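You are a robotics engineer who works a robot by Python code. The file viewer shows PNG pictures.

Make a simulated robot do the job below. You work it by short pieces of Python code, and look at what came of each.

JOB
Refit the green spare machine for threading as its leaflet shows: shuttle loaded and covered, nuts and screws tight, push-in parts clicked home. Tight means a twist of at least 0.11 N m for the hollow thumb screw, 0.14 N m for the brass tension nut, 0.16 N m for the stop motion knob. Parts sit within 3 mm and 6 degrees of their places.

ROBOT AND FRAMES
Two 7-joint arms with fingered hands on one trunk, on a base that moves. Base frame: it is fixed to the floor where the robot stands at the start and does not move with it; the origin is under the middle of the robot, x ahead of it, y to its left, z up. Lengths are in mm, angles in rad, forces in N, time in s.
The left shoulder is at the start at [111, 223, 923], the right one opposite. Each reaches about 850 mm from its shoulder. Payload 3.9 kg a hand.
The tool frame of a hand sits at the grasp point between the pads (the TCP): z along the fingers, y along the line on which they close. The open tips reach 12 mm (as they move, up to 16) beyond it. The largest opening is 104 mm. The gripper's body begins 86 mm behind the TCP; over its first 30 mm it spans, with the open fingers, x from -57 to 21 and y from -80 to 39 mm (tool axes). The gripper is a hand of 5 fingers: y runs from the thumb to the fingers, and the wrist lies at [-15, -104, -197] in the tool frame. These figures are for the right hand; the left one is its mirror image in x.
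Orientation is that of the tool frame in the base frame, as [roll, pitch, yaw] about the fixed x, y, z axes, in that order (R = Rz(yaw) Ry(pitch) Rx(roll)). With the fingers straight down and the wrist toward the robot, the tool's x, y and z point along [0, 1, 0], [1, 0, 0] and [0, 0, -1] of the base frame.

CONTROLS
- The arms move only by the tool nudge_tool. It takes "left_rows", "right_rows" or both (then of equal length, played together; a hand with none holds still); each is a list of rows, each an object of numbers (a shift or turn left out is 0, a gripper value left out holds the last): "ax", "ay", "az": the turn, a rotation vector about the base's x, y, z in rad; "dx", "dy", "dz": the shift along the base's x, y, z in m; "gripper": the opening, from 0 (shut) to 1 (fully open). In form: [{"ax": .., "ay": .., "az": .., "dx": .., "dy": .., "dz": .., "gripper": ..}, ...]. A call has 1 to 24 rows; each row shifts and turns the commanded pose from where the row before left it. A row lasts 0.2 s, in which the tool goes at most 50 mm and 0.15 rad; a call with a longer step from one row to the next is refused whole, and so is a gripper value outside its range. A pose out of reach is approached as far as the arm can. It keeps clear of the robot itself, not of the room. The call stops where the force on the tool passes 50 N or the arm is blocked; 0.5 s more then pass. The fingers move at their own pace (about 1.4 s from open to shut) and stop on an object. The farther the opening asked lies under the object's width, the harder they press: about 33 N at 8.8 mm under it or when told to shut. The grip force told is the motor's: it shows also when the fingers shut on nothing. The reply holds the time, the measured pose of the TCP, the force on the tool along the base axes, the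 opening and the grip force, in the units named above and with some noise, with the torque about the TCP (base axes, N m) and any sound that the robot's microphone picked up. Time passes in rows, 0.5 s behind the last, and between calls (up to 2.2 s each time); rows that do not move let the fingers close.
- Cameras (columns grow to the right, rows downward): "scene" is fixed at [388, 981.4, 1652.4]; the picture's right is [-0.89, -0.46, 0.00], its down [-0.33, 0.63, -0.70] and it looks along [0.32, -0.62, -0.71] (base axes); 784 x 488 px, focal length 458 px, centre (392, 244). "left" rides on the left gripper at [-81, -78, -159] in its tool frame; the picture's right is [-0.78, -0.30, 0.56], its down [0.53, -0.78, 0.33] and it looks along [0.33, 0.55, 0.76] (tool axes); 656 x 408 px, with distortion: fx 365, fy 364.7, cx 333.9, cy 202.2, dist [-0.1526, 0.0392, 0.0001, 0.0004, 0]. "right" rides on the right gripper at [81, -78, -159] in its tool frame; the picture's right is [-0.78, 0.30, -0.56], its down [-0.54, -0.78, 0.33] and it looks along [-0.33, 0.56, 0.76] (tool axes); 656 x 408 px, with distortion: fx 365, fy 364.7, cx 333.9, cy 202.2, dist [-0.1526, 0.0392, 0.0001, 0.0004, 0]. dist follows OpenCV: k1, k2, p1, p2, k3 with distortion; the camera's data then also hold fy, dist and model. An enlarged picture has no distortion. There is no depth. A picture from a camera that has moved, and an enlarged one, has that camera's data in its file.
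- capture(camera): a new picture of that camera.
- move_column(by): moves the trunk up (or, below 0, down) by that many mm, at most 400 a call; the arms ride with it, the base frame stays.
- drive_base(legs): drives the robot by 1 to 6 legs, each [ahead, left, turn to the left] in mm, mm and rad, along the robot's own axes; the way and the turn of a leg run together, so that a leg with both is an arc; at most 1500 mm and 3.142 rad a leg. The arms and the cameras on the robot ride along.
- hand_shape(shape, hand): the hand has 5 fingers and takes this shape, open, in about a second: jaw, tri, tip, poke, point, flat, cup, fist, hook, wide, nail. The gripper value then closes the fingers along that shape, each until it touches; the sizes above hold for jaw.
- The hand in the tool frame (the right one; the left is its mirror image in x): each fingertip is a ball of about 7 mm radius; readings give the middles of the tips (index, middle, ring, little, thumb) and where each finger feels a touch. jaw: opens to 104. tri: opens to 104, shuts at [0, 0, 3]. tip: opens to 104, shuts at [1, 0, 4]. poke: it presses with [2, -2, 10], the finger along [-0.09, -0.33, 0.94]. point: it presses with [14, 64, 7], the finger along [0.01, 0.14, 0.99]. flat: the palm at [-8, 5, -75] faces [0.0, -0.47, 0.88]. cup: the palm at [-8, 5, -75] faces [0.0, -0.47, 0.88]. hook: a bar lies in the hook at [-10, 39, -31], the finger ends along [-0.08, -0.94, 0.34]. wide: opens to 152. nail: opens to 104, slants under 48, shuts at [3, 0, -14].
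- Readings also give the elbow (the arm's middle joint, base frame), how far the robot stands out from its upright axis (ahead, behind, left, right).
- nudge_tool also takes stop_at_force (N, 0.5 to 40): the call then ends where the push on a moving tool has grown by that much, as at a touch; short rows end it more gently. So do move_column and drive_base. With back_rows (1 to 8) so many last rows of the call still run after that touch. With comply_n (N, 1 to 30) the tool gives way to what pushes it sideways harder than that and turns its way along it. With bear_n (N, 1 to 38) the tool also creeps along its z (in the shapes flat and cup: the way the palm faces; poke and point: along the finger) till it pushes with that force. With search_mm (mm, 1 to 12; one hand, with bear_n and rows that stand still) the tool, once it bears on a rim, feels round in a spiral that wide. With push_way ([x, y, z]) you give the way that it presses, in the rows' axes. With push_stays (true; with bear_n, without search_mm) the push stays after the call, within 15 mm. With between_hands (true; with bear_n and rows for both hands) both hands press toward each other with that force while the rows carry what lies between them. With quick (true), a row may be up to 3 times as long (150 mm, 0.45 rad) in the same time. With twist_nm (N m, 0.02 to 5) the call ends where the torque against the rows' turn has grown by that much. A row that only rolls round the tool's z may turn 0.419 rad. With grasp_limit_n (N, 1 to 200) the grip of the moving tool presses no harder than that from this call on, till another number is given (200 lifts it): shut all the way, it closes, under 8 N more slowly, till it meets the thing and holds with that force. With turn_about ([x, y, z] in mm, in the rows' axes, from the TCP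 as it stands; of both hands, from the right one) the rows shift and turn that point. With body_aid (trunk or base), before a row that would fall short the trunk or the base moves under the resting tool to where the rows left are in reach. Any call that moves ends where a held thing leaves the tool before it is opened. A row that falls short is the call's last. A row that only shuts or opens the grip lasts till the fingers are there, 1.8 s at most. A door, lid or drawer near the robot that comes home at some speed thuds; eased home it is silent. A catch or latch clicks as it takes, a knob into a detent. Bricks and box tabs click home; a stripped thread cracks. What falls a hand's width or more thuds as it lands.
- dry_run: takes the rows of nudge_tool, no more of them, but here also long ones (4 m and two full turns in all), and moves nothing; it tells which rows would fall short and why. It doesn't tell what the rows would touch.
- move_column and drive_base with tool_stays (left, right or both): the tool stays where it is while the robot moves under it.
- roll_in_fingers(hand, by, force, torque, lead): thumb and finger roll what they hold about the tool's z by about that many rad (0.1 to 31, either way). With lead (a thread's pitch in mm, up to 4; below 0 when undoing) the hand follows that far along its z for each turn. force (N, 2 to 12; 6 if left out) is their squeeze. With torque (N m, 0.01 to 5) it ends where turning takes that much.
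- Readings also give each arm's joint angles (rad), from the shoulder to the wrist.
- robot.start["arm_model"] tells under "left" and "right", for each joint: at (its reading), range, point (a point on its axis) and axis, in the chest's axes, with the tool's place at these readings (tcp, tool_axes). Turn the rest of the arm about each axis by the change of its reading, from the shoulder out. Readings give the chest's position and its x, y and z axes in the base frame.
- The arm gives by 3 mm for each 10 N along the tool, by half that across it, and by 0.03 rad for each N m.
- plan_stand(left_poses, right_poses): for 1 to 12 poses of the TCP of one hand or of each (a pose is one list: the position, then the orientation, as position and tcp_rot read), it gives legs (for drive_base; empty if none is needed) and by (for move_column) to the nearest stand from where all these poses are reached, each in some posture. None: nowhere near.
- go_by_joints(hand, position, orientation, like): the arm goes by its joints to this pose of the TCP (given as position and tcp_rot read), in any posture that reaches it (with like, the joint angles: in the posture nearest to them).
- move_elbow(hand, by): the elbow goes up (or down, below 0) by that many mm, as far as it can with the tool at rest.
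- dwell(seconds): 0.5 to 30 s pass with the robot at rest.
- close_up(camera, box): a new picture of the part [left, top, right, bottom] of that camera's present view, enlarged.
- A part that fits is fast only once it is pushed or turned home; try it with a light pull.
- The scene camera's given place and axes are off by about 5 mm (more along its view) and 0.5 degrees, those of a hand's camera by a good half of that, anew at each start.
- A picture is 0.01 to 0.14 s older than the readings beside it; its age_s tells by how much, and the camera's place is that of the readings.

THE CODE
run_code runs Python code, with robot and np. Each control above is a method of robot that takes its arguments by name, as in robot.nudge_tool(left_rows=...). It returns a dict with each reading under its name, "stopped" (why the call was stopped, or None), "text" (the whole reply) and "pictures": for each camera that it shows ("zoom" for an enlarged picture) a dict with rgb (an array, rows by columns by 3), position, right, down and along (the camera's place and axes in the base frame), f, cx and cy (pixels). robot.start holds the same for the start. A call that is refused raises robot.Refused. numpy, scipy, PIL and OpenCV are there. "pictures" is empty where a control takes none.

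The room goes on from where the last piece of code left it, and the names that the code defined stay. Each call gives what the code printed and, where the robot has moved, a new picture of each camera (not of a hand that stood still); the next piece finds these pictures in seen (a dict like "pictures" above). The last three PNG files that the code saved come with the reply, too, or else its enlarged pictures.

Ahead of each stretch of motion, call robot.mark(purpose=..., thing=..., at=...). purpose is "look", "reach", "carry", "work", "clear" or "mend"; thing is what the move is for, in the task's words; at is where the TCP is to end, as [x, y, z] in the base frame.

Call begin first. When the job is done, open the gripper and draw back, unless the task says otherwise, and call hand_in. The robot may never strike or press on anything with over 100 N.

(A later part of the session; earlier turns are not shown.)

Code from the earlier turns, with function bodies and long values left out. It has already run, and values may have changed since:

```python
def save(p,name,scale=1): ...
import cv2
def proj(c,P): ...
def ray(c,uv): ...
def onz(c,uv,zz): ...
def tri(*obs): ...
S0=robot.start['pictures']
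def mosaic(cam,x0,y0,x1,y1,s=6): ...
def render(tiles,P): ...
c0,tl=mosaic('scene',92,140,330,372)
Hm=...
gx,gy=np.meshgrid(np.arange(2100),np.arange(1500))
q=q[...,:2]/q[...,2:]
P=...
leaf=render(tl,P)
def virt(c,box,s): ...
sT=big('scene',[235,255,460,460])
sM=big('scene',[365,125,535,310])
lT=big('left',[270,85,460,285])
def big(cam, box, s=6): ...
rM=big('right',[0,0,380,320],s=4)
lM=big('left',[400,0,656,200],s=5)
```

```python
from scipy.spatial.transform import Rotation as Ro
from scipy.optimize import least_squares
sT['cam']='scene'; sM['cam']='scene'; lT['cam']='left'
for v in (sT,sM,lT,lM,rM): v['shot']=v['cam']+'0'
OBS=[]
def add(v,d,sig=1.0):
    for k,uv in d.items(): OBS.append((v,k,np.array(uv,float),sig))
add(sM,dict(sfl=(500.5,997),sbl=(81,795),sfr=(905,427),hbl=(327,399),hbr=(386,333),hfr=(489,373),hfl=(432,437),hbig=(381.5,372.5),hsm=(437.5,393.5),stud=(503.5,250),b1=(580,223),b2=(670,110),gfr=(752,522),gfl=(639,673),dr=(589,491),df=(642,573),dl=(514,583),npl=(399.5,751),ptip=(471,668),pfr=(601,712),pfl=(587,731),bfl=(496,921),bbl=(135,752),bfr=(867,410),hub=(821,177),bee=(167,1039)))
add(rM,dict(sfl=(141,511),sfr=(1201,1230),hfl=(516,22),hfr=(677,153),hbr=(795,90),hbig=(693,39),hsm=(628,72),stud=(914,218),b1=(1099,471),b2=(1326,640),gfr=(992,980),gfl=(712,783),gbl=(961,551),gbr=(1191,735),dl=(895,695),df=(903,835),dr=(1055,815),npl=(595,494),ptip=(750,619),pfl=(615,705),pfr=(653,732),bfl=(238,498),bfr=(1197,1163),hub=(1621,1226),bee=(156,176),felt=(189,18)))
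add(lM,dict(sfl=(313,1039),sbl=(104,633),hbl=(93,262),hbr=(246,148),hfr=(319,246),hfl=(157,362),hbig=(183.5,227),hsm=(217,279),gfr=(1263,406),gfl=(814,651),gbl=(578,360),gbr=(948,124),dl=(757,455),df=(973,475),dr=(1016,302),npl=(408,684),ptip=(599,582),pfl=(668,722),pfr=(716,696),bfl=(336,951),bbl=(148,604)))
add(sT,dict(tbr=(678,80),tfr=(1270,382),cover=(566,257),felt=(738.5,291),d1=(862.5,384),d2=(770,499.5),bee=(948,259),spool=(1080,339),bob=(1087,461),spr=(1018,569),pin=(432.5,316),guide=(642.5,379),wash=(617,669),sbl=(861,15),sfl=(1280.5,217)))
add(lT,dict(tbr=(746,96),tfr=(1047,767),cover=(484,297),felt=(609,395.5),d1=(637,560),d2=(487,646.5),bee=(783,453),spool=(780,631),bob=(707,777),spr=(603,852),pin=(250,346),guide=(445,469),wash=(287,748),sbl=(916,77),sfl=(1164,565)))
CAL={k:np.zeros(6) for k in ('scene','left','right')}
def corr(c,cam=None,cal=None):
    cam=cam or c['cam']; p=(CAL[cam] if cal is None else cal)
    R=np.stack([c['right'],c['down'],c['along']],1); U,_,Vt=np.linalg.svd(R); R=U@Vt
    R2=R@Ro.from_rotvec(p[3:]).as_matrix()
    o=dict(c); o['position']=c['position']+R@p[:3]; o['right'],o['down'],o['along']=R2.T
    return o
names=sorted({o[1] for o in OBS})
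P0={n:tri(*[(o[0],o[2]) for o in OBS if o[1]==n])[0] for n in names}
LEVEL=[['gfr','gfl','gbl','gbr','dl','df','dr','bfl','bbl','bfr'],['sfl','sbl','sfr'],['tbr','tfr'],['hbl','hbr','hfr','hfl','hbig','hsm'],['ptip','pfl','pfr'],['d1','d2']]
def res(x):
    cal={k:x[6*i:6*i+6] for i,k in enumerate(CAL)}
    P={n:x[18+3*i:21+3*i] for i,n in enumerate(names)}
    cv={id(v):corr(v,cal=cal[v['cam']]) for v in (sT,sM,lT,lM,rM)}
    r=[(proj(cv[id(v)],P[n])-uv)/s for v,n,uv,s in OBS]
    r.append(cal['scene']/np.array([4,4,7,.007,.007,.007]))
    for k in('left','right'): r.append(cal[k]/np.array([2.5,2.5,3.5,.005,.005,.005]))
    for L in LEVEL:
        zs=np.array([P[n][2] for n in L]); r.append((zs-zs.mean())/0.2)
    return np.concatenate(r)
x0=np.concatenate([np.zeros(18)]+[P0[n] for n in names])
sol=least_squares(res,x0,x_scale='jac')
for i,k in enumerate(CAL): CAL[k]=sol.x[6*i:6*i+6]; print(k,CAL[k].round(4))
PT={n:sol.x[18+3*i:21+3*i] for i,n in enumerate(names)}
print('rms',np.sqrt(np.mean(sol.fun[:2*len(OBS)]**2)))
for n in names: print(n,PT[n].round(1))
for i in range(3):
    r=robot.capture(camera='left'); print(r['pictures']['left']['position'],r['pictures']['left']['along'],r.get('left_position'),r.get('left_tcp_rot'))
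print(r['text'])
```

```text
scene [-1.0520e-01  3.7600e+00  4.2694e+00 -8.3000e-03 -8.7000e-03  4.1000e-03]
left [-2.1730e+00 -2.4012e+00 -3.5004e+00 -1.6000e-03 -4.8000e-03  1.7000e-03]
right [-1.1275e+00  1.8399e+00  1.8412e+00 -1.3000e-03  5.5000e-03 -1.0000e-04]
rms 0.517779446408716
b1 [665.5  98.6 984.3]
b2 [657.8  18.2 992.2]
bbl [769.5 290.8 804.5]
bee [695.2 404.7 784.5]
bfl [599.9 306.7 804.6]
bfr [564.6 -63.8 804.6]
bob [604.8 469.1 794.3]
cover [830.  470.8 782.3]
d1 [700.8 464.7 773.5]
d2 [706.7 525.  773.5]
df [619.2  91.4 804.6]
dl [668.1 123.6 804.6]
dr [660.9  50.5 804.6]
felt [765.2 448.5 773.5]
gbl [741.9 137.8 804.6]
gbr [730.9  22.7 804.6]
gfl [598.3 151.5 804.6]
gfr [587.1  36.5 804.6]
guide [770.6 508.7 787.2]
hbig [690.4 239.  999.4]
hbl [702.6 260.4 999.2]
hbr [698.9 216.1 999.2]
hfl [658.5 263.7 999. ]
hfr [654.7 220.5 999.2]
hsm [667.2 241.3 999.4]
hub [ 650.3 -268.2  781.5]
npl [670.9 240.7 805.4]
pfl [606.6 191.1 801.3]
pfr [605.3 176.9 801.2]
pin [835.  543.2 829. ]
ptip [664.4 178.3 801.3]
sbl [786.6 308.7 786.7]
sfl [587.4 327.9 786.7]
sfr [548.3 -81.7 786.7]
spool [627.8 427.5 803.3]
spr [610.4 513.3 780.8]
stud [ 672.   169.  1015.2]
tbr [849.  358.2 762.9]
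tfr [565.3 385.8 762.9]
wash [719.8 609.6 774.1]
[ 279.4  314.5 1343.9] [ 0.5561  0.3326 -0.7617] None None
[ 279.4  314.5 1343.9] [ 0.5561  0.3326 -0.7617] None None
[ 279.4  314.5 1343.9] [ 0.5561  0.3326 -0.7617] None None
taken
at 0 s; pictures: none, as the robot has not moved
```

```python
cT=corr(sT); cM=corr(sM); cS=corr(S0['scene'],'scene'); cR=corr(rM); cL=corr(lM); cLT=corr(lT)
def online(c,uv,P,ax=np.array([0,0,1.])):
    # point on the line P+t*ax nearest to the ray
    d=ray(c,uv); A=np.stack([ax,-d],1); t=np.linalg.lstsq(A,c['position']-P,rcond=None)[0]
    Q=P+t[0]*ax; return Q.round(1), round(float(np.linalg.norm(Q-(c['position']+t[1]*d))),2)
print('tray corner',tri((cT,(1299,379)),(cLT,(1094,785))),tri((cT,(674,63)),(cLT,(762,71))))
print('tray screws',onz(cT,(745,1156),762.9),onz(cT,(90,705),762.9))
ZT=762.0
for n,uv in dict(bar1base=(330,553),bar2base=(197,702),nutpeg=(440,657),scr=(547,535),nut=(461,620),knob=(466,833)).items(): print(n,onz(cT,uv,ZT).round(1))
b1=onz(cT,(330,553),ZT); b2=onz(cT,(197,702),ZT)
print('bar1',online(cT,(312,487),b1),online(cT,(240,264),b1),online(cT,(249,295),b1))
print('bar2',online(cT,(171,638),b2),online(cT,(73,399),b2),online(cT,(105,480),b2))
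for n,uv in dict(tip=(356,601),rl=(293,739),rr=(327,742),sl=(326,643),sr=(359,644)).items(): print('shuttle',n,onz(cT,uv,ZT+11).round(1))
print('plate1 rib',tri((cT,(856,724)),(cLT,(413,913))),tri((cT,(824,757)),(cLT,(353,930))))
print('plate1 corner',tri((cT,(963,773)),(cLT,(466,1009))),tri((cT,(714,722)),(cLT,(310,855))),tri((cT,(775,661)),(cLT,(409,808))))
print('plate2 rib',tri((cT,(699,928)),(cLT,(196,1018))))
print('plate2 corner',tri((cT,(617,853)),(cLT,(197,911))),tri((cT,(549,940)),(cLT,(119,966))))
for uv in [(576,155),(373,488),(402,101),(88,354)]: print('table',onz(cS,uv,756).round())
for uv in [(547,385),(560,440),(620,325),(700,350)]: print('base',onz(cS,uv,250).round())
AM=robot.start['arm_model']
def fk(side,q,allp=False):
    m=AM[side]; R=np.eye(3); t=np.zeros(3); pts=[]; axs=[]
    for i in range(7):
        p=np.array(m['point'][i]); a=np.array(m['axis'][i]); a=a/np.linalg.norm(a)
        pts.append(R@p+t); axs.append(R@a)
        Ri=Ro.from_rotvec(a*(q[i]-m['at'][i])).as_matrix()
        t=t+R@(p-Ri@p); R=R@Ri
    P=R@np.array(m['tcp'])+t; T=R@np.array(m['tool_axes']).T
    return (P,T,np.array(pts),np.array(axs)) if allp else (P,T)
st=robot.start
Rc=np.array(st['chest axes']).T; pc=np.array(st['chest position'])
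for s in('left','right'):
    P,T,pts,axs=fk(s,st[s+'_joint angles'],True); print(pc+Rc@P,(Rc@T).round(2),(pts@Rc.T+pc).round())
```

```text
tray corner (array([555.8, 377.3, 759. ]), array([1., 1.])) (array([856.7, 349.2, 760.4]), array([0.1, 0.1]))
tray screws [598.25443585 729.26434133 762.9       ] [881.8353476  702.02635262 762.9       ]
bar1base [843.6 613.  762. ]
bar2base [849.4 683.5 762. ]
nutpeg [783.1 629.5 762. ]
scr [776.6 570.  762. ]
nut [784.9 613.8 762. ]
knob [737.  680.4 762. ]
bar1 (array([843.6, 613. , 805.7]), 1.01) (array([843.6, 613. , 937. ]), 0.68) (array([843.6, 613. , 920.4]), 0.42)
bar2 (array([849.4, 683.5, 806.3]), 0.18) (array([849.4, 683.5, 948.9]), 0.51) (array([849.4, 683.5, 904.4]), 0.07)
shuttle tip [817.8 629.3 773. ]
shuttle rl [805.3 683.1 773. ]
shuttle rr [794.2 678.6 773. ]
shuttle sl [817.3 647.9 773. ]
shuttle sr [806.7 642.8 773. ]
plate1 rib (array([636.4, 587.5, 769.4]), array([0., 0.])) (array([638.2, 606.7, 777.5]), array([0.4, 0.4]))
plate1 corner (array([597. , 583.9, 764.2]), array([0.9, 0.9])) (array([676.5, 613.3, 776.4]), array([1.8, 1.8])) (array([675.1, 577.3, 765.1]), array([0.2, 0.2]))
plate2 rib (array([645.4, 677.1, 774.9]), array([0., 0.]))
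plate2 corner (array([684.5, 666.2, 771.8]), array([0.3, 0.3])) (array([685.4, 703.3, 773.3]), array([2., 2.]))
table [ 440. -413.  756.]
table [542. 776. 756.]
table [1112. -471.  756.]
table [1234.  829.  756.]
base [277. 131. 250.]
base [198. 288. 250.]
base [ 103. -219.  250.]
base [-156. -238.  250.]
[ 357.85847264  394.11573874 1187.80934752] [[ 0.  1.  0.]
 [ 1. -0.  0.]
 [ 0.  0. -1.]] [[ 112.  155.  923.]
 [ 112.  225.  923.]
 [  99.  300.  985.]
 [  82.  468. 1141.]
 [ 133.  461. 1226.]
 [ 253.  409. 1385.]
 [ 286.  409. 1341.]]
[ 435.72409263  -16.67064316 1187.76072879] [[ 0.  1.  0.]
 [ 1. -0.  0.]
 [ 0.  0. -1.]] [[ 112. -152.  923.]
 [ 112. -222.  923.]
 [ 168. -240. 1002.]
 [ 295. -263. 1192.]
 [ 314. -196. 1262.]
 [ 331.  -32. 1385.]
 [ 364.  -32. 1341.]]
at 0 s; pictures: none, as the robot has not moved
```

```python
A0=np.radians(-5.52)
XM=np.array([np.cos(A0),np.sin(A0),0]); YM=np.array([-np.sin(A0),np.cos(A0),0]); ZM=np.array([0,0,1.])
def Rdown(head,tilt=0,pitch=0):
    # fingers down, tool y at this heading (deg); tilt about tool y (+: fingers point toward -x tool), pitch about tool x (+: fingers point toward +y tool)
    h=np.radians(head); y=np.array([np.cos(h),np.sin(h),0]); z=np.array([0,0,-1.]); x=np.cross(y,z)
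    R=np.stack([x,y,z],1)
    return R@Ro.from_rotvec([0,-np.radians(tilt),0]).as_matrix()@Ro.from_rotvec([-np.radians(pitch),0,0]).as_matrix()
def rpy(R): return Ro.from_matrix(R).as_euler('xyz')
def Rof(e): return Ro.from_euler('xyz',e).as_matrix()
def ik(side,P,R,pc,Rc,q0,n=100,center=0.0):
    q=np.array(q0,float); lo,hi=np.array(AM[side]['range']).T
    Pt=Rc.T@(np.array(P)-pc); Rt=Rc.T@R
    for it in range(n):
        p,T,pts,axs=fk(side,q,True)
        e=np.concatenate([(Pt-p)/300,Ro.from_matrix(Rt@T.T).as_rotvec()])
        J=np.concatenate([np.cross(axs,p-pts).T/300,axs.T])
        Ji=J.T@np.linalg.inv(J@J.T+1e-3*np.eye(6))
        dq=Ji@e+(np.eye(7)-Ji@J)@(-center*((q-(lo+hi)/2)/(hi-lo)*2)**3)*(it<n-15)
        dq*=min(1,0.3/max(1e-9,np.abs(dq).max())); q=np.clip(q+dq,lo+0.02,hi-0.02)
        if np.linalg.norm(e)<1e-5 and (center==0 or it>=n-15): break
    return q,np.linalg.norm(e[:3])*300,np.linalg.norm(e[3:]),pc+Rc@pts[3]
poses={'shuttle pick':([806,659,772],Rdown(19.3,30)),'shuttle place':([630,181,810],Rdown(84.5,30)),
'bob pick':([605,469,788],Rdown(60,-45)),'bob place':([625,182,810],Rdown(84.5,45)),'plate':([645,668,775],Rdown(-5.5)),'plate place':([630,181,808],Rdown(-5.5)),
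'bar':([849,683,940],Rdown(25)),'bar high':([690,239,1190],Rdown(20)),'pin':([658,18,1080],Rdown(0)),'spr':([610,513,775],Rdown(10))}
print(Rdown(84.5,30).round(2))
r=robot.plan_stand(right_poses=[list(map(float,p))+list(map(float,rpy(R))) for p,R in poses.values()]); print(r['text'])
for bx,by,zc,pit,cx in [(150,560,1090,12,50),(150,620,1090,12,50),(180,600,1040,15,60),(150,560,1140,8,40)]:
    print(bx,by,zc)
    Rc_=Ro.from_euler('y',pit,degrees=True).as_matrix(); pc_=np.array([bx+cx,by,zc])
    for n,(p,R) in poses.items():
        q,e1,e2,el=ik('right',p,R,pc_,Rc_,[1.2,0.8,-0.8,1.2,-1,1,-1],center=0.3)
        print('  ',n,q.round(2),round(e1,1),round(e2,2),el.round())
z=robot.close_up(camera='scene',box=[530,0,784,240])
```

```text
[[-0.86  0.1   0.5 ]
 [ 0.08  1.   -0.05]
 [-0.5   0.   -0.87]]
legs: [[375.0, 600.0, 0.0]]
by: 200.0
150 560 1090
   shuttle pick [ 1.35 -0.29 -1.3   0.85  0.22 -1.4   0.63] 0.0 0.0 [521. 447. 959.]
   shuttle place [ 0.58  1.58 -0.68  1.9  -1.01  0.66  1.42] 0.0 0.0 [ 256.    8. 1078.]
   bob pick [ 0.8   0.51 -0.53  1.55 -1.49  1.54 -2.98] 13.5 0.35 [415. 183. 852.]
   bob place [ 0.45  1.73 -0.78  2.02 -0.36  0.28  0.62] 0.0 0.0 [ 243.   10. 1121.]
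   plate [ 1.83 -0.09 -1.97  1.64 -2.18  1.39 -1.13] 0.0 0.0 [ 562.  385. 1090.]
   plate place [ 0.9   1.48 -0.93  2.14 -2.27  0.98 -2.2 ] 0.0 0.0 [ 276.   11. 1055.]
   bar [ 1.91 -0.14 -1.65  0.75 -1.73  1.03 -2.6 ] 0.0 0.0 [ 556.  402. 1124.]
   bar high [ 2.24  0.98 -1.21  1.47 -1.49  1.7  -2.93] 0.0 0.0 [ 412.   74. 1177.]
   pin [ 1.88  1.4  -1.03  1.45 -1.66  1.56 -2.98] 5.2 0.14 [ 309.   16. 1099.]
   spr [ 1.66  0.53 -1.85  2.18 -2.52  1.37 -1.48] 0.0 0.0 [ 527.  185. 1041.]
150 620 1090
   shuttle pick [ 1.32 -0.08 -1.29  1.12  0.23 -1.47  0.62] 0.0 0.0 [531. 441. 942.]
   shuttle place [ 0.5   1.63 -0.64  1.73 -0.75  0.75  1.14] 0.0 0.0 [ 251.   68. 1093.]
   bob pick [ 0.75  0.55 -0.37  1.51 -1.49  1.68 -2.98] 16.9 0.44 [400. 230. 850.]
   bob place [ 0.46  1.77 -0.84  1.85 -0.1   0.46  0.36] 0.0 0.0 [ 238.   71. 1133.]
   plate [ 1.83  0.09 -1.98  1.82 -2.25  1.4  -1.12] 0.0 0.0 [ 565.  386. 1091.]
   plate place [ 0.48  1.61 -0.56  2.02 -2.12  0.78 -2.36] 0.0 0.0 [ 254.   68. 1087.]
   bar [ 1.92  0.06 -1.65  0.99 -1.74  1.03 -2.56] 0.0 0.0 [ 563.  396. 1128.]
   bar high [ 2.22  1.03 -1.16  1.36 -1.52  1.74 -2.98] 4.3 0.11 [ 400.  123. 1167.]
   pin [ 1.99  1.37 -1.13  1.2  -1.66  1.55 -2.98] 13.4 0.35 [ 317.   78. 1107.]
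   spr [ 1.52  0.77 -1.7   2.26 -2.57  1.35 -1.68] 0.0 0.0 [ 477.  182. 1014.]
180 600 1040
   shuttle pick [ 1.54 -0.06 -1.44  1.3   0.44 -1.62  0.77] 0.0 0.0 [590. 416. 939.]
   shuttle place [ 0.62  1.88 -0.75  1.94 -0.54  0.67  1.07] 0.0 0.0 [ 261.   59. 1115.]
   bob pick [ 0.76  0.59 -0.33  1.78 -1.44  1.67 -2.98] 8.2 0.21 [426. 197. 798.]
   bob place [ 0.74  1.96 -1.02  2.05 -0.05  0.45  0.38] 0.0 0.0 [ 237.   66. 1130.]
   plate [ 2.03  0.01 -1.93  1.92 -2.09  1.47 -1.03] 0.0 0.0 [ 600.  390. 1089.]
   plate place [ 0.37  1.98 -0.48  2.21 -2.07  0.58 -2.1 ] 0.0 0.0 [ 282.   71. 1153.]
   bar [ 2.08  0.07 -1.62  1.12 -1.73  1.13 -2.45] 0.0 0.0 [ 596.  373. 1109.]
   bar high [ 2.4   0.99 -1.15  1.36 -1.48  1.86 -2.98] 1.1 0.03 [ 437.  112. 1142.]
   pin [ 2.15  1.38 -1.06  1.29 -1.68  1.74 -2.98] 10.6 0.28 [ 348.   57. 1063.]
   spr [ 1.77  0.69 -1.76  2.42 -2.42  1.48 -1.51] 0.0 0.0 [ 541.  181. 1010.]
150 560 1140
   shuttle pick [ 1.2  -0.37 -1.23  0.63  0.08 -1.23  0.62] 0.0 0.0 [492. 471. 994.]
   shuttle place [ 0.58  1.47 -0.83  1.81 -1.05  0.62  1.36] 0.0 0.0 [ 261.   11. 1096.]
   bob pick [ 0.73  0.48 -0.59  1.39 -1.51  1.48 -2.98] 19.4 0.5 [406. 193. 898.]
   bob place [ 0.32  1.57 -0.77  1.91 -0.48  0.27  0.63] 0.0 0.0 [ 245.    8. 1123.]
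   plate [ 1.62 -0.1  -2.01  1.54 -2.3   1.35 -1.15] 0.0 0.0 [ 550.  388. 1099.]
   plate place [ 0.82  1.41 -1.04  2.05 -2.41  0.9  -2.14] 0.0 0.0 [ 281.   15. 1085.]
   bar [ 1.75 -0.17 -1.68  0.69 -1.76  0.95 -2.62] 0.0 0.0 [ 547.  410. 1147.]
   bar high [ 2.06  1.05 -1.23  1.59 -1.52  1.59 -2.91] 0.0 0.0 [ 394.   61. 1203.]
   pin [ 1.59  1.45 -0.98  1.51 -1.64  1.4  -2.98] 4.8 0.12 [ 284.   12. 1139.]
   spr [ 1.45  0.53 -1.86  2.07 -2.65  1.31 -1.51] 0.0 0.0 [ 509.  188. 1053.]
at 0 s; pictures: scene, 073_zoom.png
```

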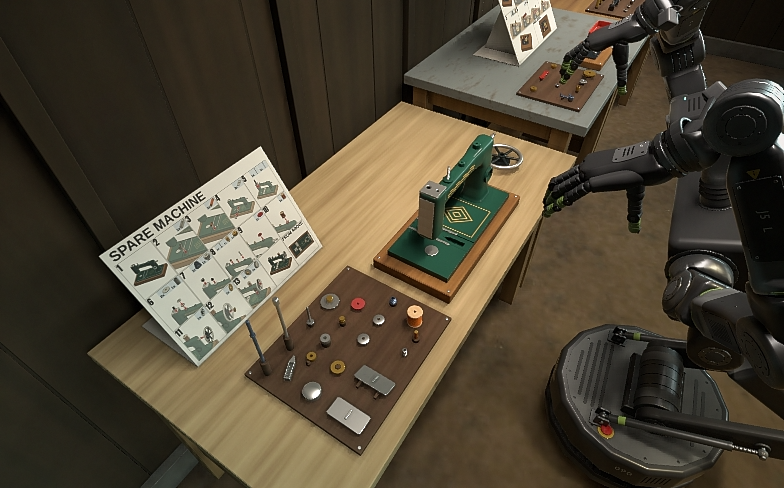

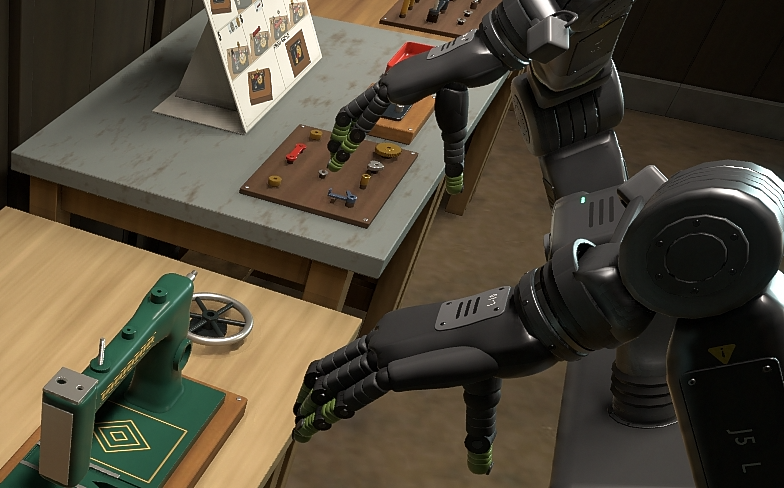

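```python
cl=corr(S0['left'],'left')
for uv in [(88,135),(160,170),(210,376),(275,350)]: print('left table',onz(cl,uv,756).round())
for uv in [(405,320),(398,305)]: print('leg foot',onz(cl,uv,0).round())
poses['bob pick']=([605,469,788],Rdown(30,-45)); poses['bob place']=([625,182,810],Rdown(84.5,45))
poses['cover pick']=([830,471,780],Rdown(10)); poses['stud']=([672,169,1010],Rdown(10))
for bx,by,zc,pit,cx in [(230,540,1137,8,40),(230,580,1090,12,50)]:
    print(bx,by,zc)
    Rc_=Ro.from_euler('y',pit,degrees=True).as_matrix(); pc_=np.array([bx+cx,by,zc])
    for n,(p,R) in poses.items():
        q,e1,e2,el=ik('right',p,R,pc_,Rc_,[1.2,0.8,-0.8,1.2,1,-1,0.5],center=0.3)
        print('  ',n,q.round(2),round(e1,1),round(e2,2),el.round())
a=robot.close_up(camera='left',box=[0,110,460,400])
```

```text
left table [2199. 1961.  756.]
left table [1293. 1193.  756.]
left table [ 501. 1036.  756.]
left table [487. 821. 756.]
leg foot [612. 808.   0.]
leg foot [677. 811.   0.]
230 540 1137
   shuttle pick [ 1.08 -0.28 -1.3   1.03  0.02 -1.52  0.71] 0.0 0.0 [561. 426. 954.]
   shuttle place [ 0.99  1.69 -1.42  2.08  2.2  -0.41 -1.88] 0.0 0.0 [ 295.  -12. 1146.]
   bob pick [ 0.41  0.9  -0.76  2.08  1.35 -0.73  0.36] 0.0 0.0 [380.  69. 927.]
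   bob place [ 0.33  1.78 -1.05  2.15  0.77  0.23 -0.65] 0.0 0.0 [ 308.   -8. 1184.]
   plate [ 0.48 -0.26 -1.04  1.7  -0.43 -1.79  1.01] 0.0 0.0 [424. 416. 841.]
   plate place [ 0.36  1.6  -0.76  2.33  0.52 -0.86  1.29] 0.0 0.0 [ 323.  -12. 1131.]
   bar [ 1.58 -0.06 -1.35  1.16  0.91 -1.26  0.79] 0.0 0.0 [ 632.  355. 1093.]
   bar high [ 2.01  1.16 -1.04  1.87  1.68 -1.7   0.42] 0.0 0.0 [ 446.   22. 1184.]
   pin [ 1.09  1.8  -0.61  1.8   1.72 -1.24  0.1 ] 0.0 0.0 [ 266.   -6. 1181.]
   spr [ 0.41  0.3  -0.97  2.26 -0.08 -1.73  0.83] 0.0 0.0 [405. 234. 829.]
   cover pick [ 1.06  0.44 -1.15  1.61  0.5  -1.25  0.88] 0.0 0.0 [554. 192. 953.]
   stud [ 0.78  1.65 -0.41  2.18  1.49 -1.13  0.45] 0.0 0.0 [ 312.  -12. 1157.]
230 580 1090
   shuttle pick [ 1.3  -0.11 -1.41  1.33  0.25 -1.67  0.79] 0.0 0.0 [606. 411. 936.]
   shuttle place [ 1.46  1.82 -1.64  2.06  2.23 -0.65 -1.9 ] 0.0 0.0 [ 258.   33. 1100.]
   bob pick [ 0.42  1.05 -0.6   2.19  1.52 -0.77  0.34] 0.0 0.0 [371.  77. 916.]
   bob place [ 1.92  1.99 -2.1   2.14  2.18 -0.55 -2.15] 0.0 0.0 [ 201.   50. 1054.]
   plate [ 1.36  0.01 -1.6   1.92  0.54 -1.91  1.84] 0.0 0.0 [616. 371. 947.]
   plate place [ 0.66  1.83 -0.92  2.34  0.75 -0.69  1.17] 0.0 0.0 [ 298.   35. 1149.]
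   bar [ 1.75  0.07 -1.34  1.32  1.02 -1.33  0.81] 0.0 0.0 [ 646.  352. 1076.]
   bar high [ 2.18  1.14 -1.01  1.7   1.71 -1.84  0.3 ] 0.0 0.0 [ 454.   65. 1151.]
   pin [ 1.    1.79 -0.34  1.6   1.78 -1.38 -0.04] 0.0 0.0 [ 285.   34. 1140.]
   spr [ 1.    0.59 -1.32  2.44  0.31 -1.79  1.31] 0.0 0.0 [522. 190. 886.]
   cover pick [ 1.24  0.6  -1.18  1.76  0.65 -1.29  0.91] 0.0 0.0 [563. 187. 944.]
   stud [ 0.93  1.75 -0.39  2.06  1.69 -1.18  0.27] 0.0 0.0 [ 297.   32. 1132.]
at 0 s; pictures: 075_zoom.png
```

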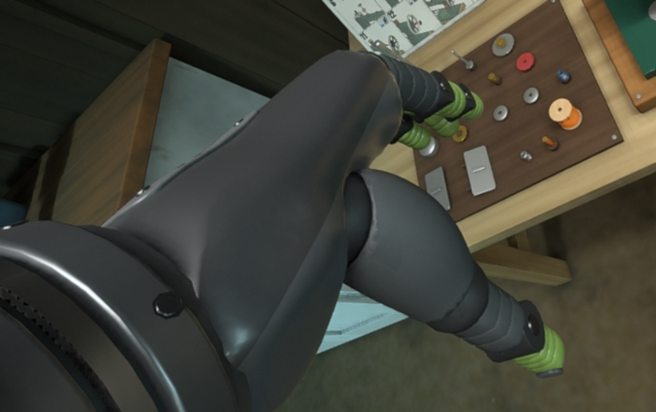

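```python
LAST=dict(robot.start); LOG=[]
def keep(r,show=True):
    global LAST
    LAST=dict(LAST); LAST.update({k:v for k,v in r.items() if k!='pictures'}); LOG.append({k:v for k,v in r.items() if k!='pictures'})
    if show=='full': print(r['text'])
    elif show:
        s='right'
        snd=[l for l in r['text'].split('\n') if not l.startswith(('left_','right_','clock','trunk','robot x','stands','chest'))]
        print('t',r.get('clock'),'P',r.get(s+'_position'),'rot',r.get(s+'_tcp_rot'),'F',r.get(s+'_wrist_force'),'T',r.get(s+'_ft_torque'),'w',r.get(s+'_grip_width'),'g',r.get(s+'_gripper_force'),'| stop:',r['stopped'],'|',snd)
    return r
robot.mark(purpose='reach',thing='shuttle',at=[806,659,772])
r=keep(robot.move_column(by=200,tool_stays='both'),'full')
r=keep(robot.drive_base(legs=[[200,560,0]]),'full')
```

```text
clock: 3.6
left_position: [358.3, 393.3, 1185.4]
left_tcp_rot: [-3.138, 0.004, 1.571]
left_wrist_force: [-0.4, 0.8, 0.7]
left_ft_torque: [-0.02, 0.0, -0.01]
left_grip_width: 103.8
left_gripper_force: 0.0
left_shape: jaw
left_fingertips: [[-6.6, 57.7, 2.4], [10.9, 58.6, 4.1], [27.6, 59.1, 0.4], [42.6, 57.0, -19.1], [0.0, -59.1, 2.5]]
left_joint angles: [0.333, 1.817, 0.372, 2.005, 1.778, -1.471, 0.513]
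left_elbow: [19.0, 539.7, 1242.2]
right_position: [435.5, -15.5, 1184.2]
right_tcp_rot: [-3.141, 0.001, 1.57]
right_wrist_force: [-0.6, 0.6, -0.1]
right_ft_torque: [0.0, -0.02, 0.02]
right_grip_width: 103.6
right_gripper_force: 0.0
right_shape: jaw
right_fingertips: [[6.0, 59.0, 3.0], [-10.4, 58.6, 4.0], [-28.7, 58.2, -0.2], [-42.6, 56.7, -19.0], [0.8, -59.4, 1.7]]
right_joint angles: [2.243, 0.384, -1.536, 1.784, -1.59, 1.599, -1.744]
right_elbow: [278.5, -328.8, 1331.7]
trunk travel left (down, up): [-270.0, 122.0]
robot x, y, heading: [-0.1, 2.1, -0.0]
stands out: [512.0, 385.0, 615.0, 382.0]
chest position: [-12.6, 1.5, 1155.6]
chest axes: [[0.9985, -0.0001, -0.0556], [0.0, 1.0, -0.0016], [0.0556, 0.0016, 0.9984]]
clock: 7.7
left_position: [560.5, 957.6, 1184.4]
left_tcp_rot: [-3.138, 0.004, 1.569]
left_wrist_force: [0.5, 0.4, -0.4]
left_ft_torque: [-0.02, -0.01, 0.02]
left_grip_width: 103.8
left_gripper_force: 0.0
left_shape: jaw
left_fingertips: [[-6.6, 57.7, 2.4], [10.9, 58.6, 4.1], [27.6, 59.1, 0.4], [42.6, 57.0, -19.1], [0.0, -59.1, 2.5]]
left_joint angles: [0.335, 1.815, 0.372, 2.004, 1.778, -1.473, 0.513]
left_elbow: [225.3, 1099.7, 1242.3]
right_position: [637.1, 547.3, 1184.8]
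right_tcp_rot: [-3.141, 0.002, 1.569]
right_wrist_force: [-0.3, -0.4, -0.2]
right_ft_torque: [-0.01, -0.01, 0.04]
right_grip_width: 103.6
right_gripper_force: 0.1
right_shape: jaw
right_fingertips: [[6.0, 59.0, 3.0], [-10.4, 58.6, 4.0], [-28.7, 58.2, -0.2], [-42.6, 56.7, -19.0], [0.8, -59.4, 1.7]]
right_joint angles: [2.244, 0.382, -1.536, 1.782, -1.588, 1.6, -1.744]
right_elbow: [479.3, 234.1, 1332.8]
trunk travel left (down, up): [-269.0, 122.0]
robot x, y, heading: [201.7, 562.7, -0.008]
stands out: [512.0, 385.0, 615.0, 381.0]
chest position: [190.3, 565.7, 1153.8]
chest axes: [[0.9984, -0.003, -0.0557], [0.0029, 1.0, -0.0022], [0.0557, 0.002, 0.9984]]
at 8 s; pictures: scene, right, left
```

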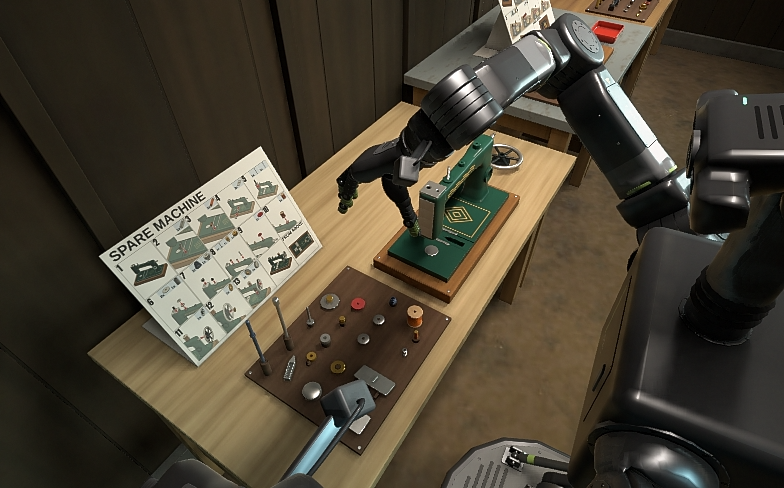

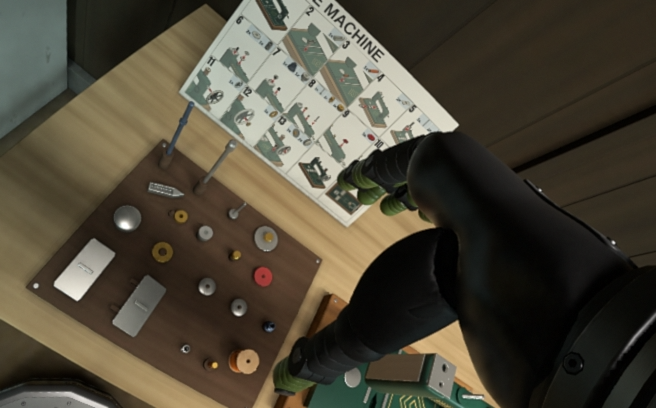

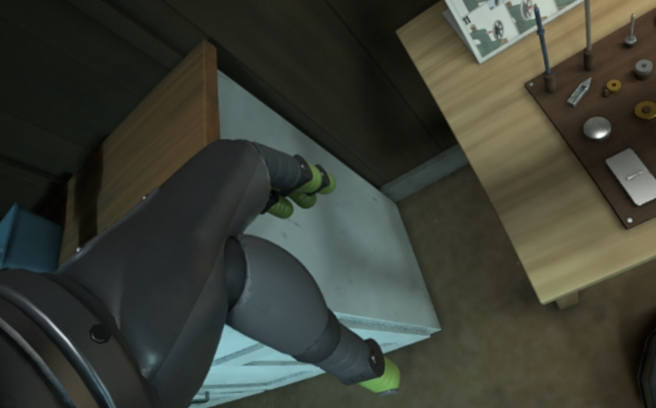

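```python
r=keep(robot.hand_shape(shape='nail',hand='right'),'full')
rT=big('right',[20,90,330,408],s=5); rT['shot']='r1'; save(rT,'rT.png')
lT2=big('left',[515,0,656,235],s=5); lT2['shot']='l1'; save(lT2,'lT2.png')
```

```text
clock: 8.6
left_position: [560.4, 957.8, 1184.2]
left_tcp_rot: [-3.138, 0.004, 1.569]
left_wrist_force: [0.2, -0.9, 0.5]
left_ft_torque: [-0.02, -0.03, -0.01]
left_grip_width: 103.8
left_gripper_force: 0.1
left_shape: jaw
left_fingertips: [[-6.6, 57.7, 2.4], [10.9, 58.6, 4.1], [27.6, 59.1, 0.4], [42.6, 57.0, -19.1], [0.0, -59.1, 2.5]]
left_joint angles: [0.335, 1.815, 0.372, 2.005, 1.777, -1.473, 0.513]
left_elbow: [225.3, 1099.7, 1242.3]
right_position: [637.6, 545.9, 1185.7]
right_tcp_rot: [-3.141, 0.0, 1.569]
right_wrist_force: [-0.7, -0.3, -0.1]
right_ft_torque: [0.01, 0.0, 0.01]
right_grip_width: 103.1
right_gripper_force: 0.0
right_shape: nail
right_fingertips: [[1.3, 57.9, 3.0], [-8.9, -2.7, -43.5], [-24.7, -8.2, -49.1], [-37.5, -8.1, -56.0], [0.8, -59.4, 1.7]]
right_joint angles: [2.244, 0.384, -1.536, 1.784, -1.588, 1.6, -1.744]
right_elbow: [479.3, 234.1, 1332.8]
trunk travel left (down, up): [-269.0, 122.0]
robot x, y, heading: [201.7, 562.7, -0.008]
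stands out: [502.0, 385.0, 615.0, 382.0]
chest position: [188.3, 563.9, 1155.7]
chest axes: [[0.9985, -0.003, -0.0555], [0.0029, 1.0, -0.0016], [0.0555, 0.0014, 0.9985]]
at 9 s; pictures: scene, rT.png, lT2.png
```

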